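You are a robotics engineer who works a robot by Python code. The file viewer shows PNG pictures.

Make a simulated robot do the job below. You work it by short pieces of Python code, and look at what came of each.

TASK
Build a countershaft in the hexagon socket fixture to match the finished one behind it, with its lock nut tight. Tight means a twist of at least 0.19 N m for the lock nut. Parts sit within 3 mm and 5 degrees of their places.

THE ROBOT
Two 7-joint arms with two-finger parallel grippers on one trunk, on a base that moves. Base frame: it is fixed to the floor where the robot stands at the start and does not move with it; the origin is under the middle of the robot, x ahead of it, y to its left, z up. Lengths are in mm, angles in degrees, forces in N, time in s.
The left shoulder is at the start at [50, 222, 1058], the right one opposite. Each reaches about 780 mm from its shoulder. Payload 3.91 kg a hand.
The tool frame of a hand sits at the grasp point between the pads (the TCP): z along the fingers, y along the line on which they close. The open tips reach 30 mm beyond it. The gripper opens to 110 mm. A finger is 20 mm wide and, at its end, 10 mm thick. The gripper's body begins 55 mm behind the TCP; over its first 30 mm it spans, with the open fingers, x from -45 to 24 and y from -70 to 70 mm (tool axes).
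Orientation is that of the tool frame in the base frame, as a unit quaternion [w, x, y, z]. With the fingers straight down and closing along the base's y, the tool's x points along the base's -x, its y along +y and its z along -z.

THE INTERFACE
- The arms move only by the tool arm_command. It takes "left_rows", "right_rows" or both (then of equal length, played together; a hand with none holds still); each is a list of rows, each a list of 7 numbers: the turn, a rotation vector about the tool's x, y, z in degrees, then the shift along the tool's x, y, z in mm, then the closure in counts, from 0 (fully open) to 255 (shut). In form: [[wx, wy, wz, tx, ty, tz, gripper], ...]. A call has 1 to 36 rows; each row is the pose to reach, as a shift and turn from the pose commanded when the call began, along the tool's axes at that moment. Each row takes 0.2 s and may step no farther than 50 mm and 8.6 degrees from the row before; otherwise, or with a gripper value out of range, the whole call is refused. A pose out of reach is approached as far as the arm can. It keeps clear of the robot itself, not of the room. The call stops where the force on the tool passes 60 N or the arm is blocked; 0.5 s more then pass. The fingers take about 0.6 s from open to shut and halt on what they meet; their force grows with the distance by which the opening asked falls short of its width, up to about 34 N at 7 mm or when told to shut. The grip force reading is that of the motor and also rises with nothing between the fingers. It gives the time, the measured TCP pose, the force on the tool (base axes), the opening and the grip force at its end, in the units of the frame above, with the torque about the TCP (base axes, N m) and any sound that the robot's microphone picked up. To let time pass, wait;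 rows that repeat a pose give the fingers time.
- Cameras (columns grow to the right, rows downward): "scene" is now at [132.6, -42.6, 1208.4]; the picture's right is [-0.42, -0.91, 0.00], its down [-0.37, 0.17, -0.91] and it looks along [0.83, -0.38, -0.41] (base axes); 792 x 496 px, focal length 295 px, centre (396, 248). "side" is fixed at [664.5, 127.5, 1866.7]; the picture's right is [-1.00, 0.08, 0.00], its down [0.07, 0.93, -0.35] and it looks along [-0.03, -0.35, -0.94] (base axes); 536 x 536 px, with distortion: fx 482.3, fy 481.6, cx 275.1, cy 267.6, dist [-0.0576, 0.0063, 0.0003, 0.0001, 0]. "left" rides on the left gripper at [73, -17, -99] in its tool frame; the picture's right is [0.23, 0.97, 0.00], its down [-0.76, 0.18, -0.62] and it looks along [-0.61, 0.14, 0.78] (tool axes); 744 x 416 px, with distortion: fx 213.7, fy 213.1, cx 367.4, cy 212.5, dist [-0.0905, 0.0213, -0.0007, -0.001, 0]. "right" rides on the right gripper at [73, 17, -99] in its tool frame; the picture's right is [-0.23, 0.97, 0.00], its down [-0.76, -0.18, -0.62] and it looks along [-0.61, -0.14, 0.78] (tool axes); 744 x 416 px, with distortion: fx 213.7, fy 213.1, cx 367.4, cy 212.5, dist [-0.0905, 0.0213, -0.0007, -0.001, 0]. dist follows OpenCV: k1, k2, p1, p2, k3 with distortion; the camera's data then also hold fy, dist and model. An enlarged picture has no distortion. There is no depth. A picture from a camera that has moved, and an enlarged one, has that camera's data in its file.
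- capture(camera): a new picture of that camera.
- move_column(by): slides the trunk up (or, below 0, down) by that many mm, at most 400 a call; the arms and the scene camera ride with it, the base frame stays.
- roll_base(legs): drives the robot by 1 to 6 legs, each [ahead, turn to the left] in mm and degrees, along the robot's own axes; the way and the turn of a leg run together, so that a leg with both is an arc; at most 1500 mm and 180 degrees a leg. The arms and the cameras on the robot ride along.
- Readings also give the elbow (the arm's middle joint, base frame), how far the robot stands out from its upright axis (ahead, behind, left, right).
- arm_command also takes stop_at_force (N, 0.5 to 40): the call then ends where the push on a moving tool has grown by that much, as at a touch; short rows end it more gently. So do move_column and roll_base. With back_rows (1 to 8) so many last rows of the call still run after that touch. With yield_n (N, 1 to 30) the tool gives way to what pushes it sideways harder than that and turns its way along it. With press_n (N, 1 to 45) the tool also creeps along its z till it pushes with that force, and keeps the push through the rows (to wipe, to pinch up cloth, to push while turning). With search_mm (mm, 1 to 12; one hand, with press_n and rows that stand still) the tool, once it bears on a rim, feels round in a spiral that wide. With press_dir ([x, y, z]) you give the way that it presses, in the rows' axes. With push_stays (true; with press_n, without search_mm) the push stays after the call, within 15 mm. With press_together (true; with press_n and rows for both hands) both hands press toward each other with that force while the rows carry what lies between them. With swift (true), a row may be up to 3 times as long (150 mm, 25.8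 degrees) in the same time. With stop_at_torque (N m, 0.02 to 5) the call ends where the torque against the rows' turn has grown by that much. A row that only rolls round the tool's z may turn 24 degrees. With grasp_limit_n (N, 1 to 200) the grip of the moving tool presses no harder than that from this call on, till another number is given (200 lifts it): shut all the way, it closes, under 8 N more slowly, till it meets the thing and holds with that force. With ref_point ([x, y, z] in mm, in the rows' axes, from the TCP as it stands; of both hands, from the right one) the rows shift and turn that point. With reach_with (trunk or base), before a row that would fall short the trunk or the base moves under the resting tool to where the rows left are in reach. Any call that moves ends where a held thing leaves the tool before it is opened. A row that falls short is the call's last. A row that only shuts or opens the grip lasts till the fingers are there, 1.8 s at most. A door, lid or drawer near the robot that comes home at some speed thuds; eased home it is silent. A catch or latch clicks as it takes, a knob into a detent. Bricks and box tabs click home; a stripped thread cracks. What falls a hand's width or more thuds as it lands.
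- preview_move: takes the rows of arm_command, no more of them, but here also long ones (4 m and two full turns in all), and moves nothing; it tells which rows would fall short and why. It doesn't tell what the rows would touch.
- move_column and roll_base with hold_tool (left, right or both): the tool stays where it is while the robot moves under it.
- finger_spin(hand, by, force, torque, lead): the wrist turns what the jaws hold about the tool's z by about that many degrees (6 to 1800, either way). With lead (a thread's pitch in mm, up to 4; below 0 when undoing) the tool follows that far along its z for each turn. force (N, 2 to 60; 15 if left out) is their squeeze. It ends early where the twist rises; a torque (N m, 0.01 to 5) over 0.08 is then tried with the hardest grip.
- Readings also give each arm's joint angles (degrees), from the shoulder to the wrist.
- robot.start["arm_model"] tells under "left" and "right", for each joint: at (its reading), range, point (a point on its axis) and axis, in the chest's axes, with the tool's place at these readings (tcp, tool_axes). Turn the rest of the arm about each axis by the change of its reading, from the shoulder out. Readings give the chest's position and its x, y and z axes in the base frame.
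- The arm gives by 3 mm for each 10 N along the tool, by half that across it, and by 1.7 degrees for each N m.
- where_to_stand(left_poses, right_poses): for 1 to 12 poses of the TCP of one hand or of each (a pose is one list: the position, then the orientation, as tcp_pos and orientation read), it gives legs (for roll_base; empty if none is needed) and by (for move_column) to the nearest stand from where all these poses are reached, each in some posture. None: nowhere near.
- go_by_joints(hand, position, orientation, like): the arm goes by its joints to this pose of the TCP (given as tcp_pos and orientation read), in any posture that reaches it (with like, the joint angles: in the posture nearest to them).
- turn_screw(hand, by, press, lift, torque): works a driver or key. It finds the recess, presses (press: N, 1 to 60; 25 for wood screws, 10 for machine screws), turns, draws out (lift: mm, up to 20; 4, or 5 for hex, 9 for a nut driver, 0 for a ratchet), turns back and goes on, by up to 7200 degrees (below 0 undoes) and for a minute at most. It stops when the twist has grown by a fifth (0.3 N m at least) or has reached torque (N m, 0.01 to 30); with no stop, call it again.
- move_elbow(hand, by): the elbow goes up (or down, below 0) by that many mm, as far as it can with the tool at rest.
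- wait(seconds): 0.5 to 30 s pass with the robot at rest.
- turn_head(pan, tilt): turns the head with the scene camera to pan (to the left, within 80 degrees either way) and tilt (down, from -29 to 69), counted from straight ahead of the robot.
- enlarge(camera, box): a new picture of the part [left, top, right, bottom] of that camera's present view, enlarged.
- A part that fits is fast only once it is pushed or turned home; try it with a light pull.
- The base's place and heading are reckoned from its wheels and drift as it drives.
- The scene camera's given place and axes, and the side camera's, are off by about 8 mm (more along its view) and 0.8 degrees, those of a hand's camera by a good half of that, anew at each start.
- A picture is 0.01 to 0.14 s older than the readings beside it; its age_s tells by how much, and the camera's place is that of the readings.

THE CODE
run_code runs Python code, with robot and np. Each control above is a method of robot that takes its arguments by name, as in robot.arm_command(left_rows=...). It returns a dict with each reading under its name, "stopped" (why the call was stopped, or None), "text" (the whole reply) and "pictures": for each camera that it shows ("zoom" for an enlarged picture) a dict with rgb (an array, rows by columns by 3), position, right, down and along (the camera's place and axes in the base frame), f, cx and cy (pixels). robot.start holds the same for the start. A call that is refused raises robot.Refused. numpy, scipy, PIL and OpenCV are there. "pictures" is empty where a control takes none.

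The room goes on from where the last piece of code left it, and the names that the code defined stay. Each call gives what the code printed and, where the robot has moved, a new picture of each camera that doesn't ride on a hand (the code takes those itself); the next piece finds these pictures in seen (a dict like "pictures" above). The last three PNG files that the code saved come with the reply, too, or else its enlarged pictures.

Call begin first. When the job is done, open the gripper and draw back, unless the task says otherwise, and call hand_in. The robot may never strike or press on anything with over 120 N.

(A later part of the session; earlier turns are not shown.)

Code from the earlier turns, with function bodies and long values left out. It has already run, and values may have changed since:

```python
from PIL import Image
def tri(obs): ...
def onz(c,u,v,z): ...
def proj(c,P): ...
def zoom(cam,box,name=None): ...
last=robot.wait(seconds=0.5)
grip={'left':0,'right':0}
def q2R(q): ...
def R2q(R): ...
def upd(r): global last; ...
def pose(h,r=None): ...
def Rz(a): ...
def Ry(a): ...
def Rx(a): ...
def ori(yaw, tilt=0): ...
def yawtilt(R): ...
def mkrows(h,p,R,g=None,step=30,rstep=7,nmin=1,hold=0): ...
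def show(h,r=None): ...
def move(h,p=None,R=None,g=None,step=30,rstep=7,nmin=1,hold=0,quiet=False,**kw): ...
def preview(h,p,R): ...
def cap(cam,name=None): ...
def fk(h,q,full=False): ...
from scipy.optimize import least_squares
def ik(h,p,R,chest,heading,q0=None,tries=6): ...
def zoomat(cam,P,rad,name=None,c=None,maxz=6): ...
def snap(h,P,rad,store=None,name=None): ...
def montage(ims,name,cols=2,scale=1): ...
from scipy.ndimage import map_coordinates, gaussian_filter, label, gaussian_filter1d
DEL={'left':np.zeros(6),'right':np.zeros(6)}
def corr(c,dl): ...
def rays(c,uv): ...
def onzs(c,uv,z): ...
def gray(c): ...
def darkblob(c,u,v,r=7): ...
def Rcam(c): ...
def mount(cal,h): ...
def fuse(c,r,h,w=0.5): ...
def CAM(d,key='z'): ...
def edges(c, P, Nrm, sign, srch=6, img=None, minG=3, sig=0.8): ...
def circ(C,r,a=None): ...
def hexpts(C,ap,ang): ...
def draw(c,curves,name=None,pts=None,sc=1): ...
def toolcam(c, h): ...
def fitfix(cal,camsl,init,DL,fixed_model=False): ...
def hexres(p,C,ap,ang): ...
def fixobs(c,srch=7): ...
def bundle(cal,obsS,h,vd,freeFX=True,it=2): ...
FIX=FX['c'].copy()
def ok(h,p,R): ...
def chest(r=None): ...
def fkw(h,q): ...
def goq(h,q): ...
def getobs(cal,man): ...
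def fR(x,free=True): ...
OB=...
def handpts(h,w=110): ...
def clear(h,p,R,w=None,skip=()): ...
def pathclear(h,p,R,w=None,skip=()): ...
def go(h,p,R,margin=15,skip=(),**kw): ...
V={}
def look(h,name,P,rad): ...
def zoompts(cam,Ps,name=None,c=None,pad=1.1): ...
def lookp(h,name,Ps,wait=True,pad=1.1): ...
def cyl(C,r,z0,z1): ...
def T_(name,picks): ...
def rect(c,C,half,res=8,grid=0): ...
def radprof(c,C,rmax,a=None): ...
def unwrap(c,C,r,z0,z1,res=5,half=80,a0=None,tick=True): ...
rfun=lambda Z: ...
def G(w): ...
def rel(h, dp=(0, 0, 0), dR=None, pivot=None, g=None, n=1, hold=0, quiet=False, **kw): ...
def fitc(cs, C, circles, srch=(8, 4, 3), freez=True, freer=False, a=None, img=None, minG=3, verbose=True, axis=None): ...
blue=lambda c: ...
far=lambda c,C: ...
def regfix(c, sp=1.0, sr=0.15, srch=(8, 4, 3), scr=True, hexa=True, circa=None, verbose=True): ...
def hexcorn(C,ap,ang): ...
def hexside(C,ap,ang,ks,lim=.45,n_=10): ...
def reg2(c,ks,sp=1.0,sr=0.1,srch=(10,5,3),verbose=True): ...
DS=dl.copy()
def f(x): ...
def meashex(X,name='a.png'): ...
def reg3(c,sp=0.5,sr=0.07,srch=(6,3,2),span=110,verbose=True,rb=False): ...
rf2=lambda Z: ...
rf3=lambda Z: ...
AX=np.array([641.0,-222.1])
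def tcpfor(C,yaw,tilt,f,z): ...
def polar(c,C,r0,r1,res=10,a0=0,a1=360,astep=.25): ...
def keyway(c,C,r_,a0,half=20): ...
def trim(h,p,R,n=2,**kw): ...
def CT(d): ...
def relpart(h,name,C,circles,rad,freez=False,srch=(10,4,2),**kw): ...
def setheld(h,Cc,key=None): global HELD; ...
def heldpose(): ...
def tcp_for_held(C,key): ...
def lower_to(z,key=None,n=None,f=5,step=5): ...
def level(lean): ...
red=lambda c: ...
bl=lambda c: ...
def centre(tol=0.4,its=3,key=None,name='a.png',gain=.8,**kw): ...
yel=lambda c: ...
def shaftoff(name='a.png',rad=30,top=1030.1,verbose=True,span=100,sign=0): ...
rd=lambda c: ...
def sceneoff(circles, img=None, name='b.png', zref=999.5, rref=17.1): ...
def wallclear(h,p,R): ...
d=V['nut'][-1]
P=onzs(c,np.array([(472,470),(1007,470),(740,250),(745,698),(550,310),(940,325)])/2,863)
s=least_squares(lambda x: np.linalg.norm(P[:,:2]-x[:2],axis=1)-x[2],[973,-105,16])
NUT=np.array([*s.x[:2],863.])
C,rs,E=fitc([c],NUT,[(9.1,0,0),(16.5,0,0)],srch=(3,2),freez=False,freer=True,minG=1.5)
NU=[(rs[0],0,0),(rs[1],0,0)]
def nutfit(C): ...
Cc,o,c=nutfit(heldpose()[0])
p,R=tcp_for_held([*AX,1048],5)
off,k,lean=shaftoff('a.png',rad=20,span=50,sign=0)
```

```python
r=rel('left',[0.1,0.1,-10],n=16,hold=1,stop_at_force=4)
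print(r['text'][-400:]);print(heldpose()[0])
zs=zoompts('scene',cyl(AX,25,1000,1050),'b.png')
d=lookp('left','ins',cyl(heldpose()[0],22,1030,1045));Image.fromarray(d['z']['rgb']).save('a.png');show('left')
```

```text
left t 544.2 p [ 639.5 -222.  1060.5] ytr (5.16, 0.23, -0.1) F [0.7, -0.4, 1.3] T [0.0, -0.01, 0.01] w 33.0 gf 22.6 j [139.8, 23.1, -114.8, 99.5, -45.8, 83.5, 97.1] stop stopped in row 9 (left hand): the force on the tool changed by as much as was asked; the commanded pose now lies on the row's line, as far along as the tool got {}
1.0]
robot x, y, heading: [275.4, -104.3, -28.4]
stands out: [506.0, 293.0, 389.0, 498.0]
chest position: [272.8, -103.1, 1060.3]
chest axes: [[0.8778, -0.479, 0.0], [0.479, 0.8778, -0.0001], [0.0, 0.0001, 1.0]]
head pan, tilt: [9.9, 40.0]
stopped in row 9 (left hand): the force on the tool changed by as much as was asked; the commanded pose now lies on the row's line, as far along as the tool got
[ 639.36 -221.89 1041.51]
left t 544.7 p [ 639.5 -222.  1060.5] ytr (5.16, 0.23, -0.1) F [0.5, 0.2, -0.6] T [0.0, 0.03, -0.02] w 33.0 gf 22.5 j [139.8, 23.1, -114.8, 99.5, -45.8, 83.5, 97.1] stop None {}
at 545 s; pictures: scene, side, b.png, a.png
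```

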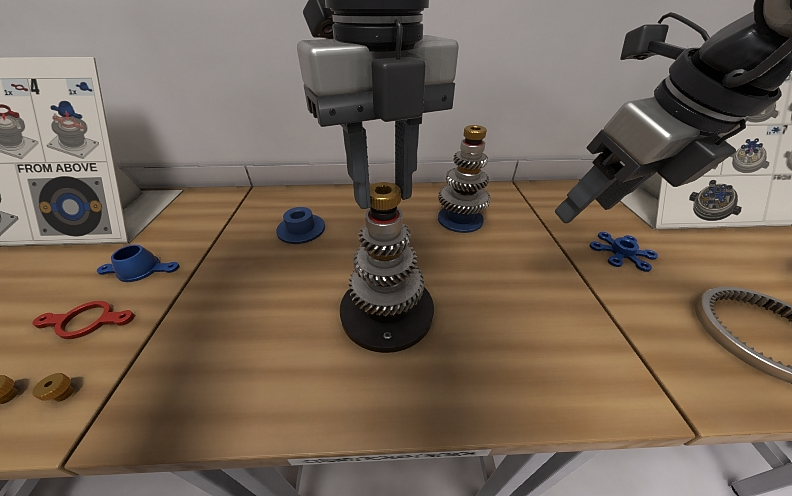

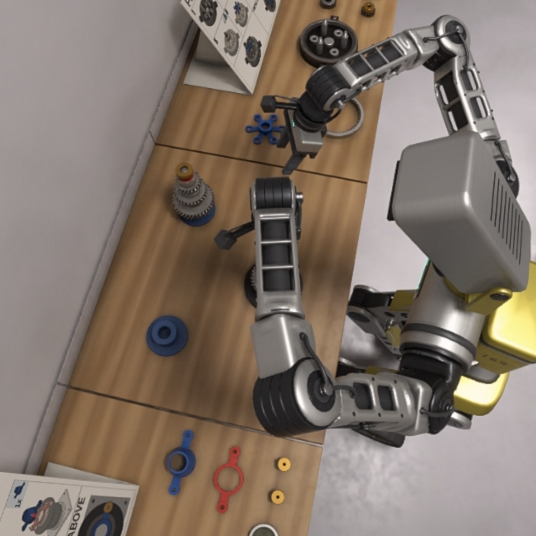

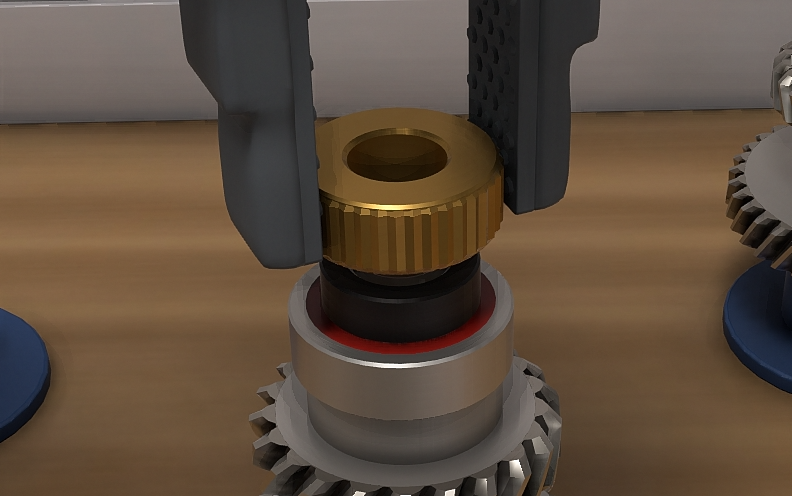

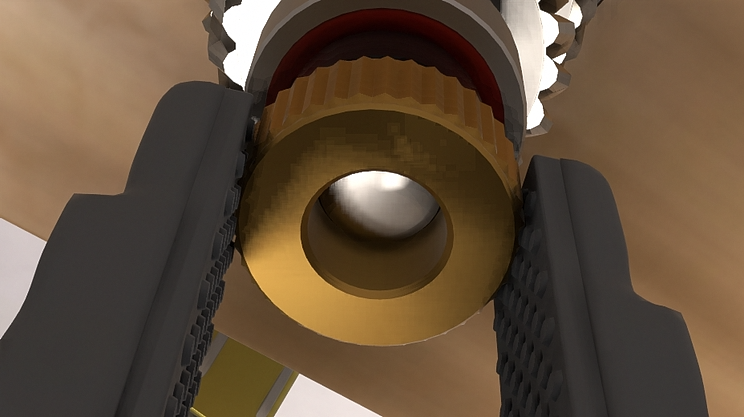

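```python
rows=[[0,0,12*(i+1),0,0,0,255] for i in range(15)]
print(robot.preview_move(left_rows=rows)['text'])
r=upd(robot.arm_command(left_rows=rows,press_n=4,stop_at_torque=0.15));print(r['text'])
zs=zoompts('scene',cyl(AX,25,1000,1050),'b.png');print(heldpose()[0])
```

```text
every row is in reach
time_s: 548.1
left_tcp_pos: [639.5, -221.8, 1058.6]
left_orientation: [0.001, -0.045, 0.999, 0.001]
left_contact_force: [0.0, 2.9, 2.2]
left_torque: [0.02, -0.02, 0.02]
left_width: 33.0
left_grasp_force: 22.2
left_joint angles: [113.1, 26.5, -81.6, 99.4, -66.0, 104.5, -68.8]
left_elbow: [701.4, 47.1, 1168.6]
right_tcp_pos: [590.1, -458.4, 1019.0]
right_orientation: [-0.005, 0.984, 0.044, 0.175]
right_contact_force: [0.2, -0.7, 1.0]
right_torque: [0.02, -0.01, 0.01]
right_width: 57.8
right_grasp_force: 0.1
right_joint angles: [117.8, 49.2, -97.3, 109.3, -77.6, 79.3, 26.8]
right_elbow: [274.8, -596.5, 1154.8]
left joints allow a turn about the tool's z of: [100.0, -280.0]
trunk travel left (down, up): [-302.0, 181.0]
robot x, y, heading: [275.4, -104.3, -28.4]
stands out: [506.0, 293.0, 398.0, 498.0]
chest position: [272.8, -102.8, 1060.4]
chest axes: [[0.8778, -0.4789, 0.0002], [0.4789, 0.8778, -0.0003], [0.0, 0.0004, 1.0]]
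head pan, tilt: [9.9, 40.0]
[ 639.75 -221.83 1039.61]
at 548 s; pictures: scene, side, b.png
```

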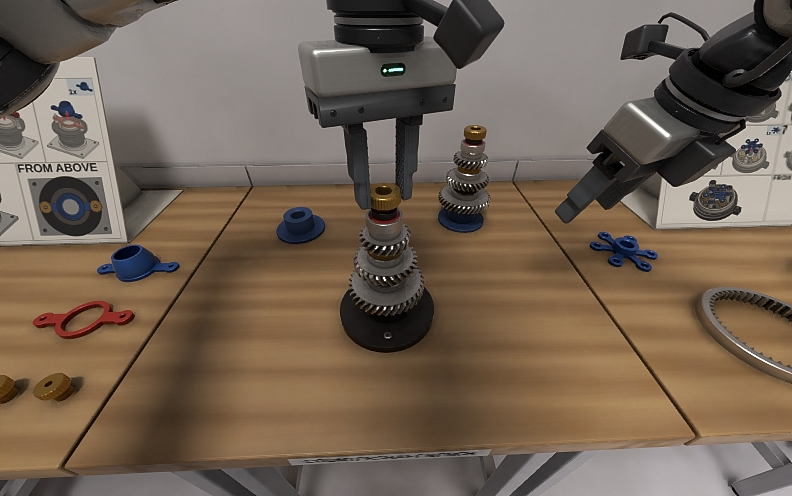

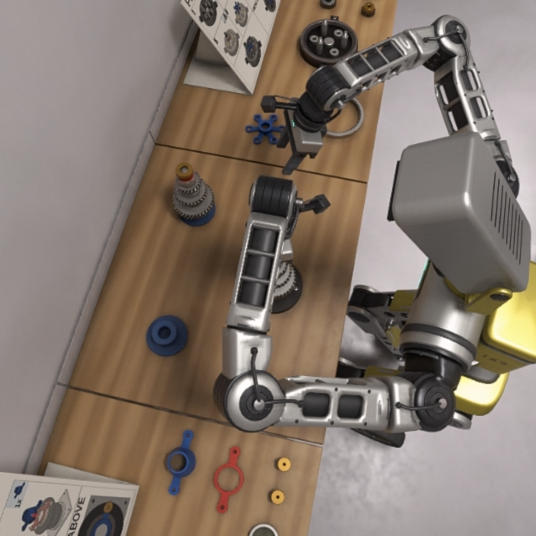

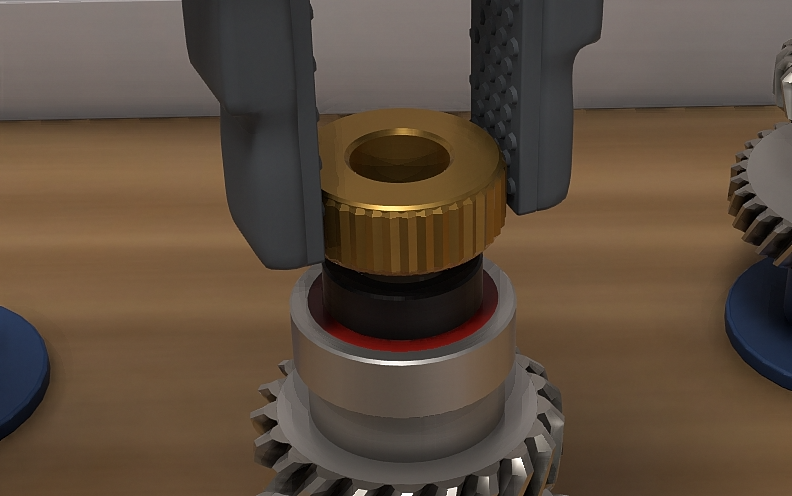

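```python
def nutgap(name='b.png'):
    zs=zoompts('scene',cyl(AX,25,1000,1050));c=corr(corr(zs,DEL['scene']),DS)
    a0=np.degrees(np.arctan2(*(c['position'][:2]-AX)[::-1]))
    B_,_,_=fitc([c],[*AX,1011.5],[(16.94,0,-1,a0+np.arange(-100,101,3))],srch=(14,6,3),freez=False,img=rd,verbose=False)
    g=gaussian_filter(gray(c),.8);best=(-1,0,0)
    for z in np.arange(1030,1044,.1):
        for dy in np.arange(-1,1.1,.2):
            Cc=np.r_[B_[:2]+dy*np.array([.28,.96]),z];sc_=0
            for r_ in (9.18,16.6):
                a=proj(c,circ(Cc,r_-.25)[0]);b=proj(c,circ(Cc,r_+.25)[0])
                sc_+=np.minimum(abs(map_coordinates(g,a[:,::-1].T,order=1)-map_coordinates(g,b[:,::-1].T,order=1)),15).mean()
            if sc_>best[0]: best=(sc_,z,Cc)
    draw(c,[circ(B_,16.94)[0],circ(best[2],9.18)[0],circ(best[2],16.6)[0]],name)
    print('nut top above bearing top',round(best[1]-1011.5,2),B_)
nutgap('a.png')
r=upd(robot.finger_spin(hand='left',by=720,force=15,lead=1.5));print(r['text'])
nutgap('b.png')
```

```text
nut top above bearing top 28.2 [ 643.28 -222.81 1011.5 ]
time_s: 594.6
left_tcp_pos: [641.7, -221.8, 1058.0]
left_orientation: [0.006, -0.048, 0.999, -0.001]
left_contact_force: [-0.2, 0.2, -0.7]
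left_mean force: [-0.05, -0.07, -0.13]
left_torque: [-0.01, 0.01, 0.0]
left_width: 51.3
left_grasp_force: 0.1
left_joint angles: [100.8, 23.7, -66.7, 100.3, -74.7, 115.0, -63.9]
left_elbow: [708.3, 24.4, 1120.4]
right_tcp_pos: [590.1, -458.7, 1018.8]
right_orientation: [-0.004, 0.984, 0.044, 0.174]
right_contact_force: [-0.6, 0.1, 0.1]
right_mean force: [-0.15, -0.17, 0.05]
right_torque: [-0.02, -0.01, 0.01]
right_width: 57.8
right_grasp_force: 0.1
right_joint angles: [117.7, 49.3, -97.4, 109.4, -77.8, 79.1, 26.8]
right_elbow: [270.3, -598.1, 1160.7]
trunk travel left (down, up): [-302.0, 181.0]
robot x, y, heading: [275.4, -104.3, -28.4]
stands out: [506.0, 293.0, 391.0, 499.0]
chest position: [273.2, -103.1, 1060.3]
chest axes: [[0.8778, -0.479, 0.0], [0.479, 0.8778, 0.0], [0.0, 0.0, 1.0]]
head pan, tilt: [9.9, 40.0]
fingers rolled: 720.0
strokes: 5
nut top above bearing top 25.4 [ 642.93 -222.88 1011.5 ]
at 595 s; pictures: scene, side, a.png, b.png
```

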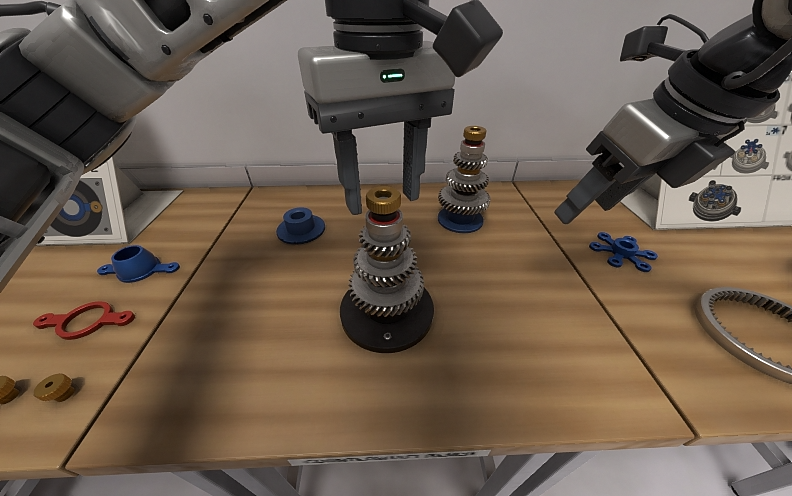

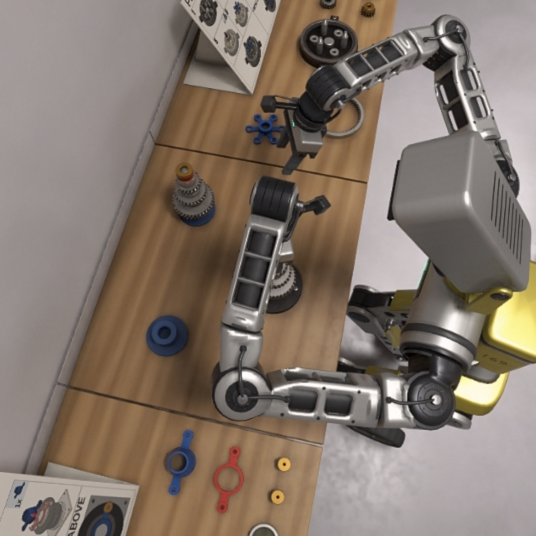

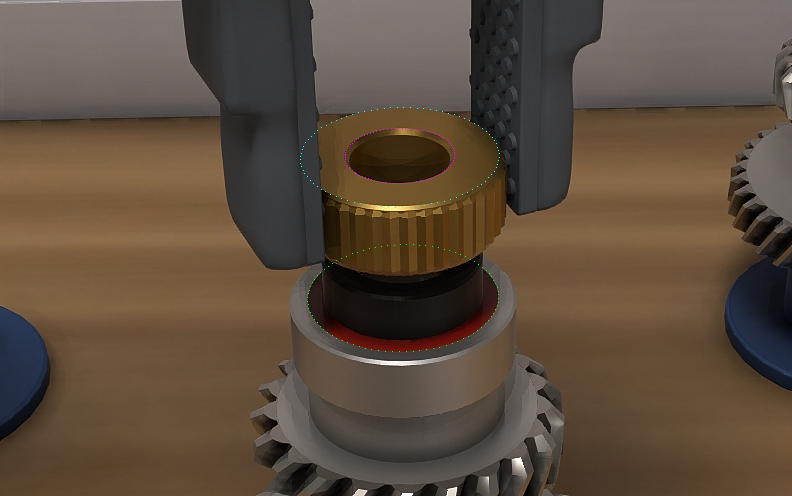

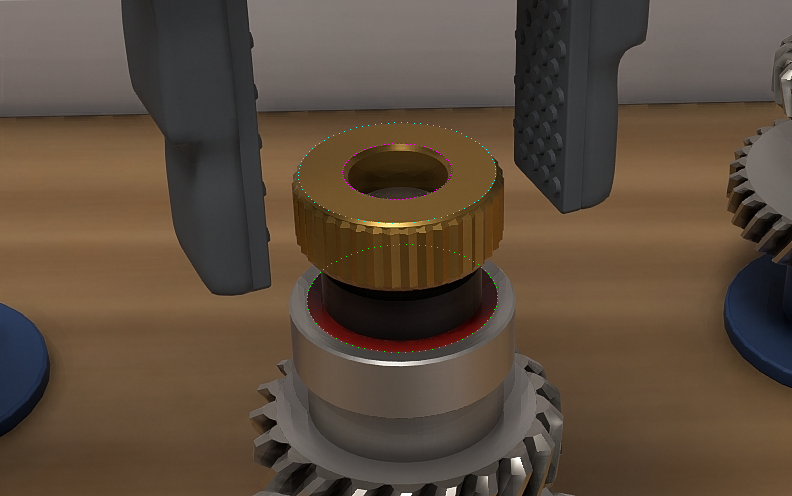

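```python
r=upd(robot.move_elbow(hand='left',by=100));show('left')
Cn=np.array([*AX,1036.7])
Cc,o,c=nutfit(Cn)
p,R=pose('left');yw=yawtilt(R)[0]
trim('left',[Cc[0],Cc[1],Cc[2]+19],ori(yw,0),n=2,hold=1)
Cc,o,c=nutfit(Cn)
```

```text
left t 596.0 p [ 641.7 -221.8 1057.6] ytr (-174.5, -0.68, -0.15) F [-0.3, 0.0, -0.8] T [0.01, 0.0, -0.02] w 51.3 gf 0.1 j [126.7, 26.8, -98.7, 100.4, -57.2, 92.7, -74.1] stop None {}
C [ 642.   -221.9  1038.17] r [ 9.18 16.61] n 161 inl 1.0 med 0.039
fwd,left,up [ -0.38   0.23 -19.63] tool [-0.15 -0.18 19.64]
left t 597.5 p [ 641.3 -221.3 1054.9] ytr (-174.5, 0.11, 0.01) F [-0.3, -2.8, 1.0] T [0.03, -0.01, -0.01] w 33.2 gf 22.9 j [126.2, 26.9, -98.6, 100.0, -56.9, 93.0, -74.4] stop None {}
C [ 641.29 -221.35 1036.22] r [ 9.18 16.61] n 157 inl 1.0 med 0.036
fwd,left,up [  0.02   0.05 -18.68] tool [-0.02 -0.05 18.68]
at 598 s; pictures: scene, side, a.png
```

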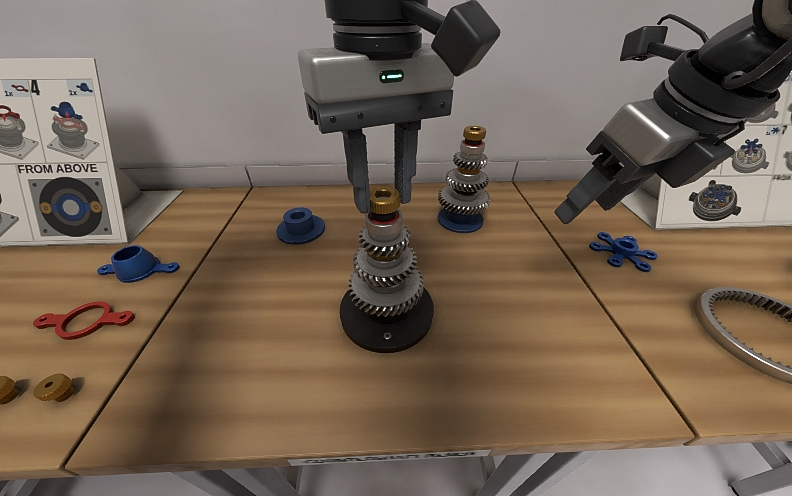

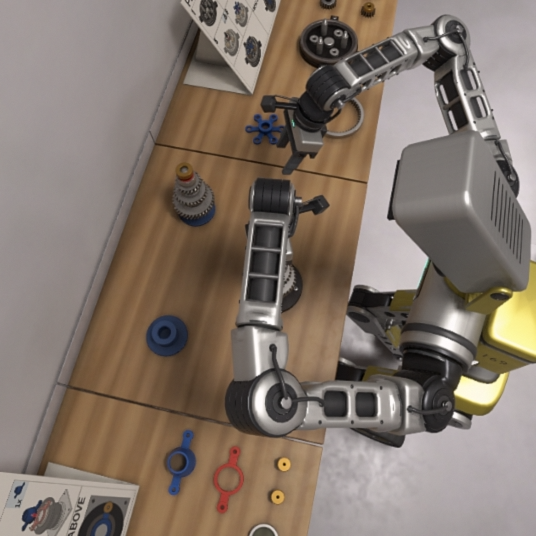

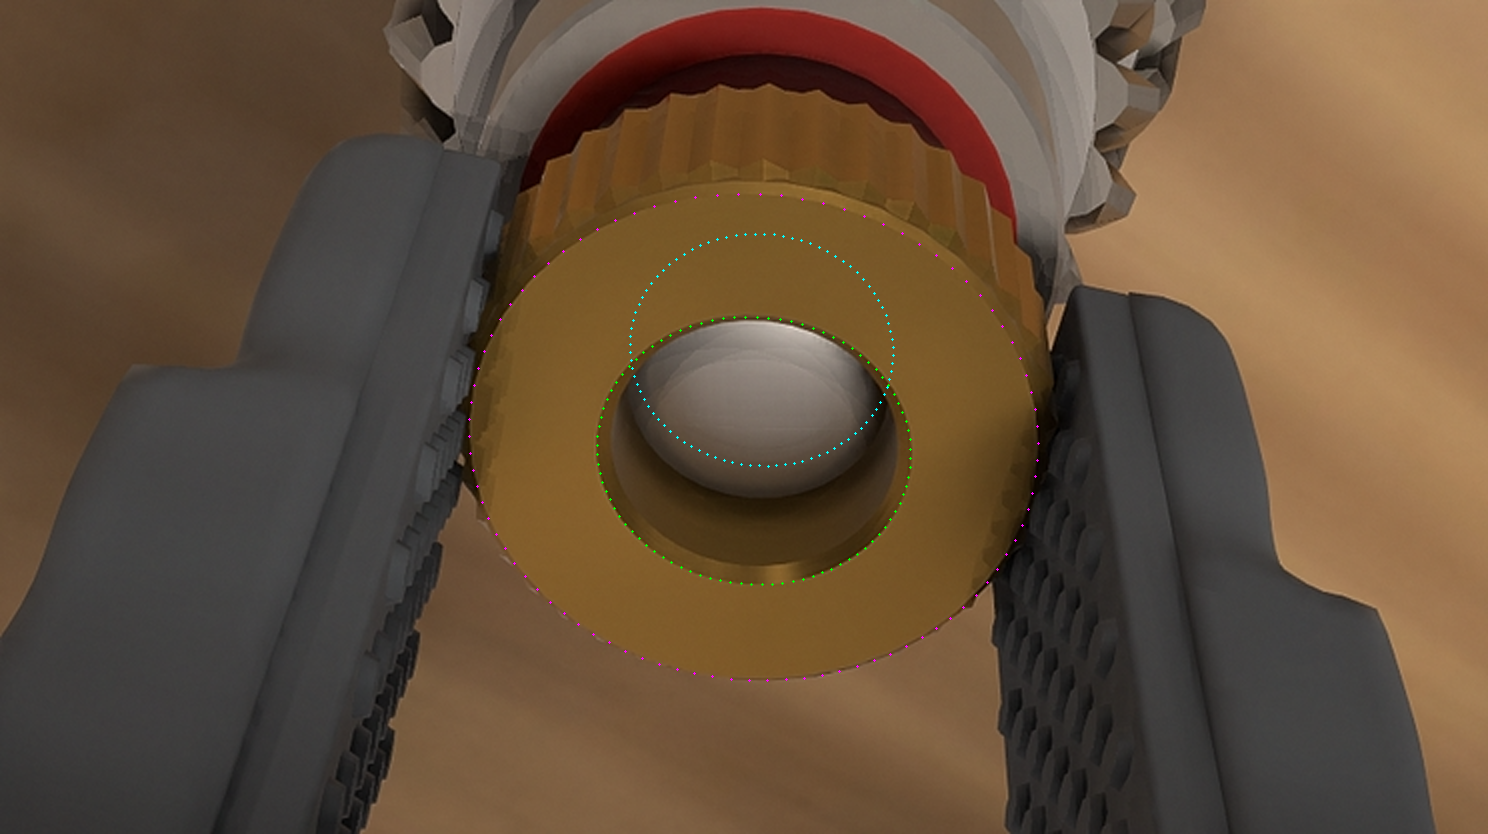

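```python
r=upd(robot.finger_spin(hand='left',by=1260,force=15,torque=0.26,lead=1.5));print(r['text'])
grip['left']=G(r['left_width'])
nutgap('b.png')
```

```text
time_s: 641.9
left_tcp_pos: [641.6, -222.3, 1053.0]
left_orientation: [0.003, 0.054, 0.999, 0.001]
left_contact_force: [0.7, 0.3, 0.5]
left_mean force: [0.1, 0.33, -0.09]
left_torque: [0.0, 0.01, 0.02]
left_width: 51.9
left_grasp_force: 0.0
left_joint angles: [102.2, 24.5, -69.2, 100.5, -73.6, 113.0, -76.3]
left_elbow: [712.0, 35.1, 1126.3]
right_tcp_pos: [590.1, -458.7, 1018.8]
right_orientation: [-0.004, 0.984, 0.044, 0.174]
right_contact_force: [0.0, -0.2, -0.7]
right_mean force: [-0.01, 0.07, 0.14]
right_torque: [-0.04, 0.0, 0.0]
right_width: 57.8
right_grasp_force: 0.1
right_joint angles: [117.7, 49.3, -97.4, 109.4, -77.7, 79.1, 26.8]
right_elbow: [270.3, -598.1, 1160.7]
trunk travel left (down, up): [-303.0, 180.0]
robot x, y, heading: [275.4, -104.3, -28.4]
stands out: [506.0, 293.0, 393.0, 498.0]
chest position: [273.2, -103.1, 1060.2]
chest axes: [[0.8778, -0.479, 0.0], [0.479, 0.8778, 0.0], [0.0, 0.0, 1.0]]
head pan, tilt: [9.9, 40.0]
fingers rolled: 547.0
strokes: 5
stopped: the twist at the wrist rose to the torque asked for
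nut top above bearing top 23.1 [ 642.99 -223.04 1011.5 ]
at 642 s; pictures: scene, side, b.png
```

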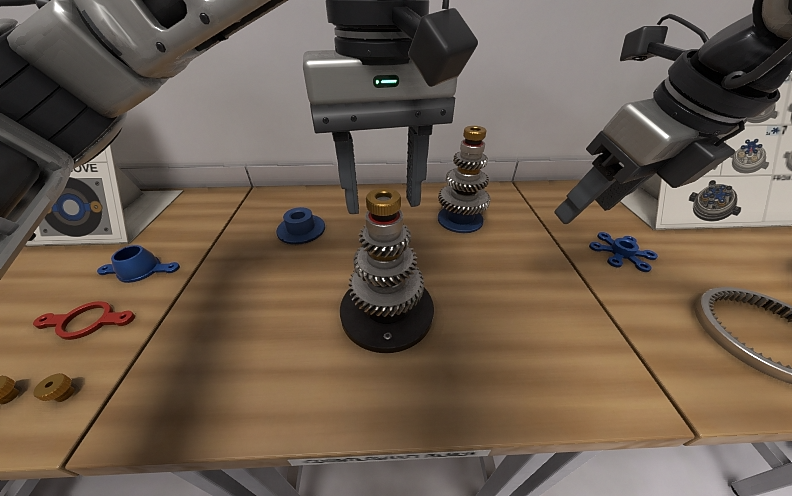

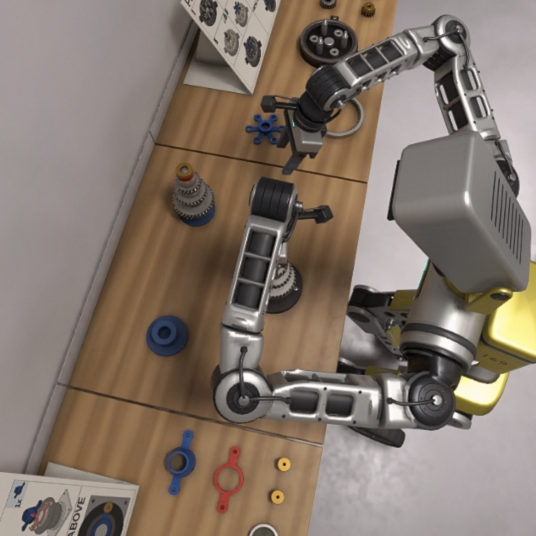

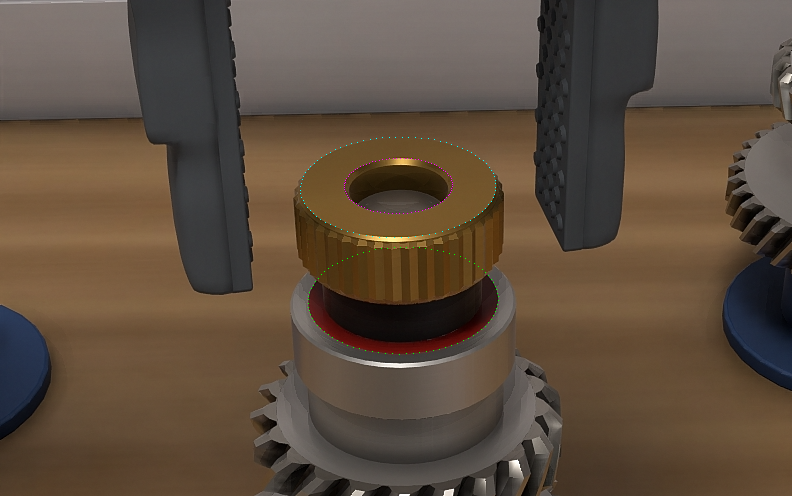

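```python
r=upd(robot.move_elbow(hand='left',by=90));show('left')
Cn=np.array([*AX,1034.5]);Cc,o,c=nutfit(Cn)
p,R=pose('left');yw=yawtilt(R)[0]
trim('left',[Cc[0],Cc[1],Cc[2]+19],ori(yw,0),n=2,hold=1)
Cc,o,c=nutfit(Cn)
def tz(nr=4):
    T=[];
    for i in range(nr):
        r=upd(robot.wait(seconds=0.5));T.append(r['left_torque'][2])
    return float(np.mean(T))
t0=tz(6);print('zero',t0)
z0=zoompts('scene',cyl(AX,25,1000,1050))
rel('left',g=255,hold=2,grasp_limit_n=200)
print('gripped',tz()-t0)
for i in range(40):
    r=upd(robot.arm_command(left_rows=[[0,0,0.3,0,0,0,255]]))
    t=tz(3)-t0;print(round(0.3*(i+1),1),round(t,3),yawtilt(pose('left')[1])[0],last['left_contact_force'],[l for l in r['text'].split('\n') if 'sound' in l or 'hear' in l])
    if abs(t)>0.25: break
tfin=tz(8)-t0;print('held twist',tfin)
z1=zoompts('scene',cyl(AX,25,1000,1050));montage([z0['rgb'],z1['rgb']],'b.png')
```

```text
left t 643.2 p [ 641.4 -222.4 1052.9] ytr (173.81, -0.34, 0.13) F [0.8, -0.2, 0.7] T [-0.02, -0.03, 0.01] w 51.9 gf 0.1 j [125.4, 26.9, -97.8, 100.4, -58.0, 93.2, -85.5] stop None {}
C [ 641.4  -222.34 1034.51] r [ 9.18 16.61] n 158 inl 0.99 med 0.041
fwd,left,up [  0.1   -0.05 -18.49] tool [ 0.21  0.01 18.49]
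left t 644.3 p [ 641.6 -222.3 1052.9] ytr (173.81, -0.34, 0.13) F [-0.7, 0.3, -0.1] T [0.0, -0.01, 0.01] w 51.9 gf 0.1 j [125.3, 26.9, -97.7, 100.4, -58.1, 93.3, -85.4] stop None {}
C [ 641.41 -222.31 1034.58] r [ 9.18 16.61] n 156 inl 1.0 med 0.037
fwd,left,up [  0.18   0.03 -18.42] tool [ 0.29 -0.07 18.41]
zero -0.006666666666666667
left t 648.8 p [ 641.8 -222.4 1053.1] ytr (173.69, -0.1, 0.24) F [-1.0, -0.6, -0.3] T [-0.02, 0.05, -0.01] w 32.8 gf 34.4 j [125.2, 26.9, -97.6, 100.2, -57.9, 93.4, -85.5] stop None {}
gripped 0.009166666666666667
0.3 0.02 173.69 [-0.5, -0.4, 0.6] []
0.6 0.18 173.58 [-0.1, 0.0, -0.5] []
0.9 0.177 173.23 [0.3, -0.8, 0.2] []
1.2 0.16 172.89 [2.2, -2.3, 0.0] []
1.5 0.16 172.78 [-0.4, -0.9, -0.1] []
1.8 0.17 172.55 [-0.5, -1.2, 0.5] []
2.1 0.19 172.43 [-0.6, -0.5, -0.9] []
2.4 0.18 171.74 [0.4, 0.7, 0.3] []
2.7 0.173 171.62 [-1.3, 0.0, -0.7] []
3.0 0.2 171.51 [-0.4, 0.2, -0.4] []
3.3 0.297 170.82 [0.3, -0.3, 0.5] []
held twist 0.27541666666666664
at 675 s; pictures: scene, side, a.png, b.png
```

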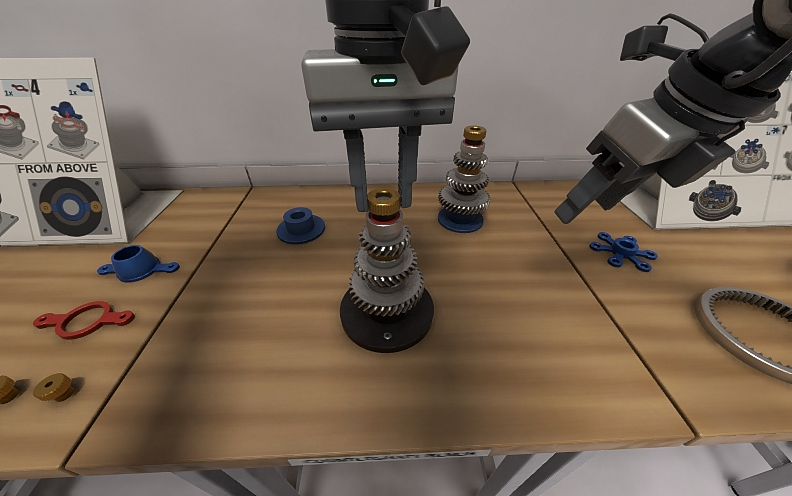

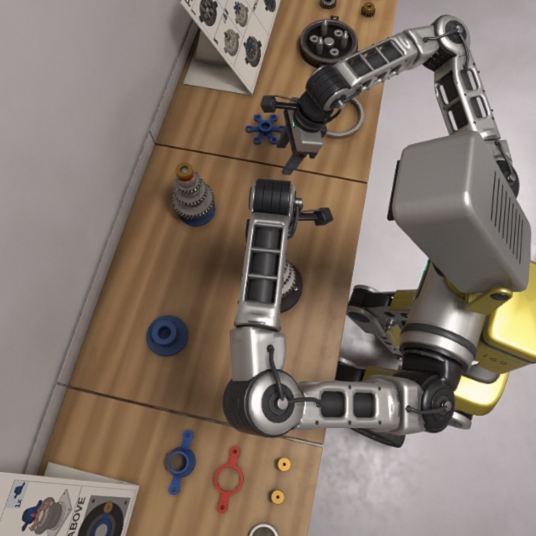

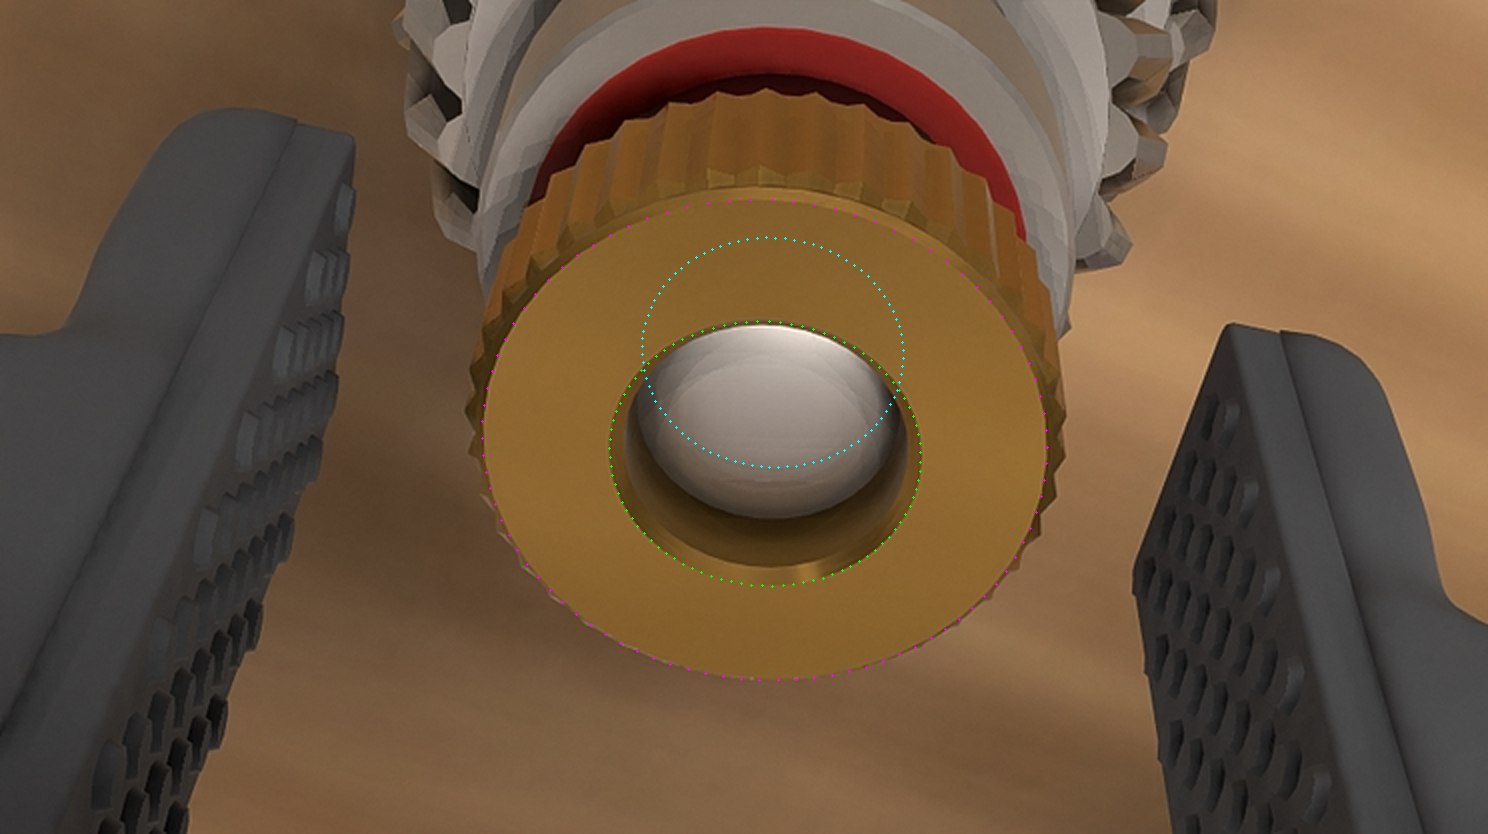

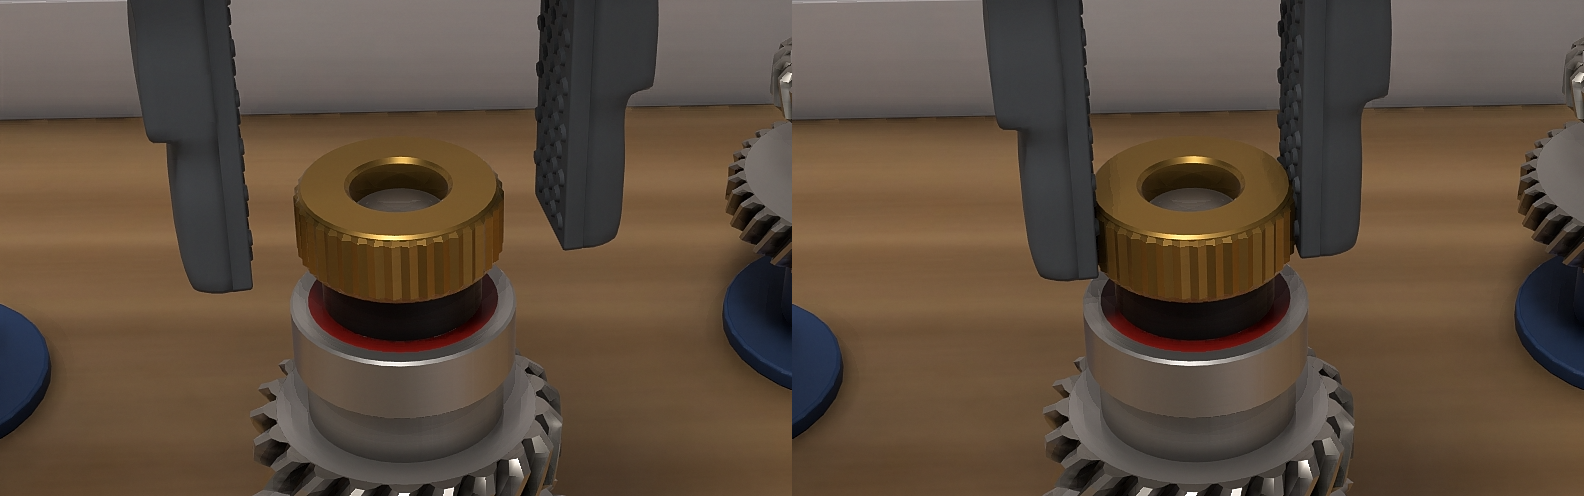

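```python
rel('left',g=G(60),hold=1)
rel('left',[0,0,60],n=6)
OB['stack']=[(FIX[:2],[(899,915,48),(915,937,25),(937,953,38),(953,976,22),(976,989,28),(989,1012,20),(1012,1036,18)])]
go('left',[720,-110,1120],ori(-110,0))
go('left',[760,20,1110],ori(-40,10),g=0)
rel('right',g=0,hold=1)
MOD=np.array([805.,-424])
za=zoompts('scene',cyl(AX,50,890,1040));zb=zoompts('scene',cyl(MOD,50,880,1035))
montage([za['rgb'][:,200:600],zb['rgb'][:,200:600]],'a.png',2,1.6)
ca=corr(corr(za,DEL['scene']),DS);cb=corr(corr(zb,DEL['scene']),DS)
print(proj(cb,[*MOD,1025.5]),proj(ca,[*AX,1034.5]))
```

```text
left t 676.2 p [ 642.  -222.4 1053. ] ytr (170.24, 0.01, 0.11) F [-0.1, 0.2, -0.3] T [-0.01, -0.01, 0.01] w 59.9 gf 0.2 j [124.6, 27.0, -96.9, 100.2, -58.4, 93.8, -88.7] stop None {}
left t 677.8 p [ 640.  -222.7 1113.6] ytr (170.24, 0.01, 0.11) F [0.3, 0.6, -0.8] T [0.01, -0.04, -0.01] w 59.9 gf 0.1 j [129.3, 24.6, -93.8, 91.8, -53.7, 101.2, -91.4] stop None {}
left t 680.6 p [ 720.4 -108.  1120.6] ytr (-109.47, 0.09, 0.07) F [0.3, -0.6, -0.4] T [-0.02, -0.05, 0.0] w 59.9 gf 0.0 j [141.3, 42.8, -111.4, 94.8, -52.5, 102.4, -31.8] stop None {}
left t 683.3 p [ 761.2   19.4 1109.7] ytr (-40.16, 10.31, -0.22) F [0.7, -0.9, -0.3] T [0.04, 0.0, -0.05] w 110.1 gf 0.1 j [154.9, 66.9, -121.6, 104.1, -64.3, 103.5, 23.5] stop None {}
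right t 684.0 p [ 590.1 -458.7 1018.8] ytr (5.05, 20.04, 0.43) F [-0.9, 0.0, 0.4] T [0.0, 0.02, -0.03] w 109.7 gf 0.0 j [117.7, 49.3, -97.4, 109.4, -77.7, 79.2, 26.8] stop None {}
[[395.12  83.27]] [[396.66  99.69]]
at 684 s; pictures: scene, side, a.png
```

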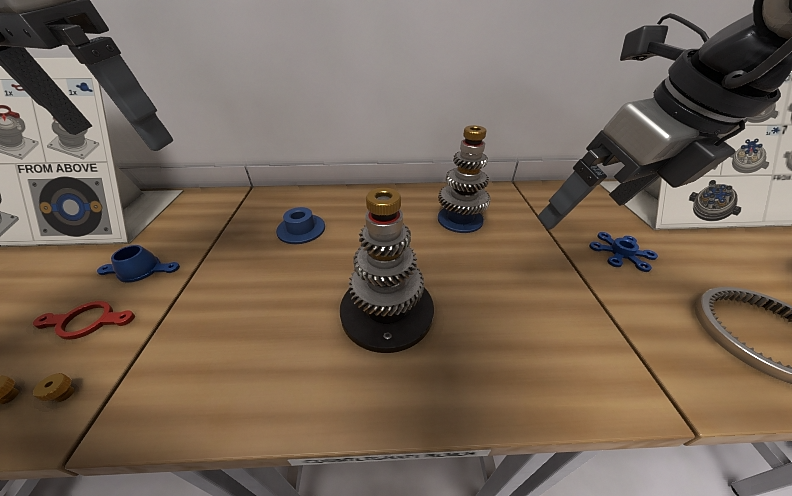

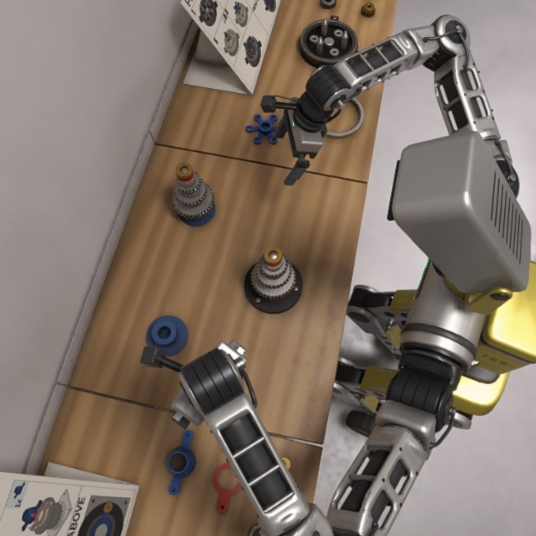

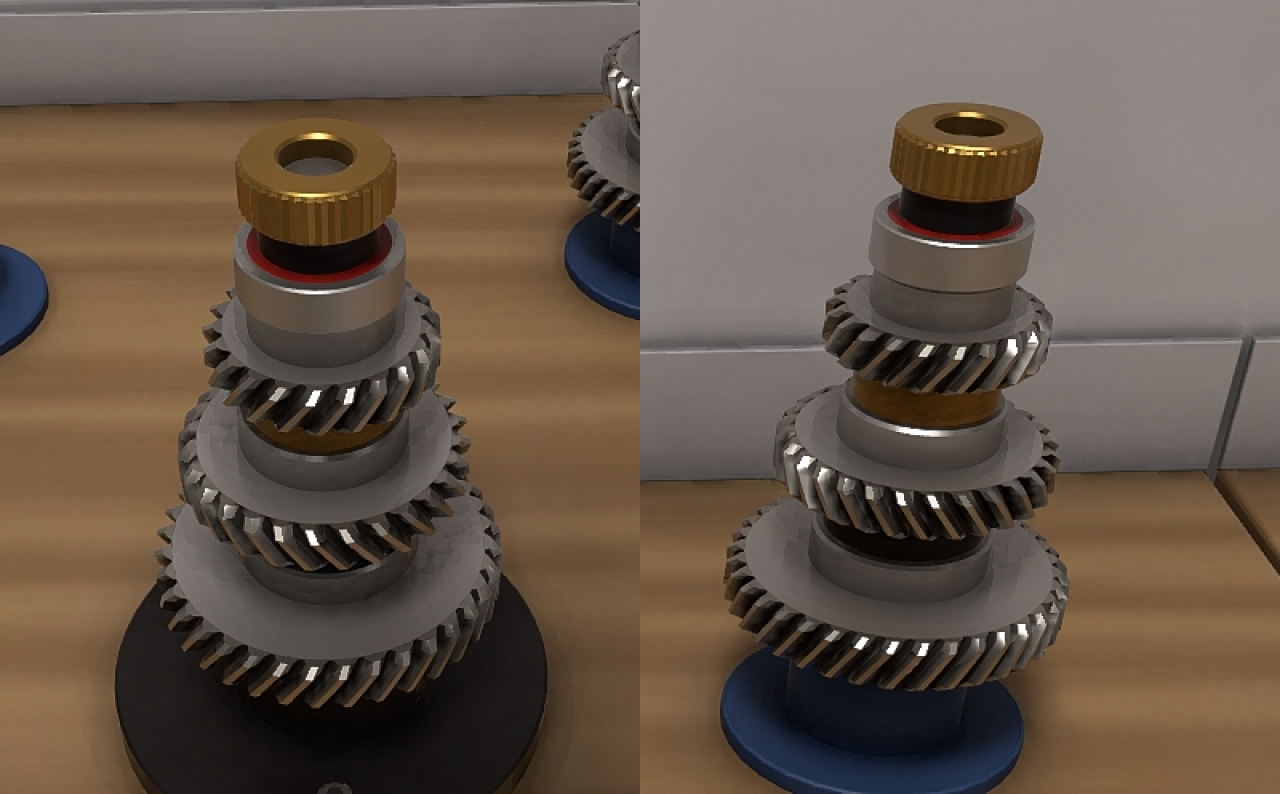

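```python
go('right',[700,-400,1090],ori(0,45))
dm=lookp('right','model',np.r_[cyl(MOD,48,890,905),cyl(MOD,20,1010,1030)]);cm=CAM(dm)
Ct=onzs(cm,proj(cm,[*MOD,1025.5]),1025.5)[0]
def facefit(c,C0,circles,rng=5):
    g=gaussian_filter(gray(c),1.0);best=(-1,None)
    for dx in np.arange(-rng,rng+.1,.25):
        for dy in np.arange(-rng,rng+.1,.25):
            sc_=0
            for r_,_,_ in circles:
                a=proj(c,circ(C0+[dx,dy,0],r_-.3)[0][::2]);b=proj(c,circ(C0+[dx,dy,0],r_+.3)[0][::2])
                sc_+=np.minimum(abs(map_coordinates(g,a[:,::-1].T,order=1)-map_coordinates(g,b[:,::-1].T,order=1)),10).mean()
            if sc_>best[0]: best=(sc_,C0+[dx,dy,0])
    return best[1]
Cm=facefit(cm,np.array([*MOD,1025.5]),NU);Cm,_,_=fitc([cm],Cm,NU,srch=(3,2),freez=True,minG=1.5)
go('right',[590,-330,1100],ori(15,45))
db=lookp('right','built',np.r_[cyl(AX,48,899,915),cyl(AX,20,1020,1038)]);cbb=CAM(db)
Cb=facefit(cbb,np.array([*AX,1034.5]),NU,3);Cb,_,_=fitc([cbb],Cb,NU,srch=(3,2),freez=True,minG=1.5)
prof=lambda d: np.select([d<13.5,d<23,d<35,d<45,d<59,d<71,d<81,d<97,d<109,d<119],[17.3,14,20,18,26,20,22,36,23,25],46)
ims=[]
for c,C in ((cbb,Cb),(cm,Cm)):
    im=unwrap(c,C,lambda Z: prof(C[2]-Z),C[2]-140,C[2]+3,res=6,half=50);ims.append(im)
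for c in (ca,cb):
    C=Cb if c is ca else Cm
    uv=np.array([[397,96.5]]) if c is ca else np.array([[(970-640)/1.6+200,124/1.6]])
    C=onzs(c,uv,C[2])[0];ims.append(unwrap(c,C,lambda Z: prof(C[2]-Z),C[2]-140,C[2]+3,res=6,half=50))
montage(ims,'a.png',4)
montage([db['z']['rgb'],dm['z']['rgb']],'b.png')
```

```text
right t 685.6 p [ 698.5 -402.9 1090.9] ytr (-0.02, 44.92, -0.26) F [0.0, -0.1, 0.3] T [0.01, -0.04, 0.01] w 109.7 gf 0.1 j [118.8, 35.3, -94.2, 101.9, -93.9, 62.9, 44.3] stop None {}
C [ 807.67 -429.61 1026.12] r [ 9.18 16.61] n 152 inl 0.88 med 0.076
right t 687.6 p [ 590.9 -328.5 1098.7] ytr (14.86, 45.11, 0.45) F [-0.7, 0.5, 0.9] T [0.0, -0.03, 0.0] w 109.7 gf 0.2 j [123.1, 44.9, -86.8, 125.0, -85.9, 63.7, 44.8] stop None {}
C [ 642.17 -221.33 1034.04] r [ 9.18 16.61] n 157 inl 0.9 med 0.051
at 688 s; pictures: scene, side, a.png, b.png
```

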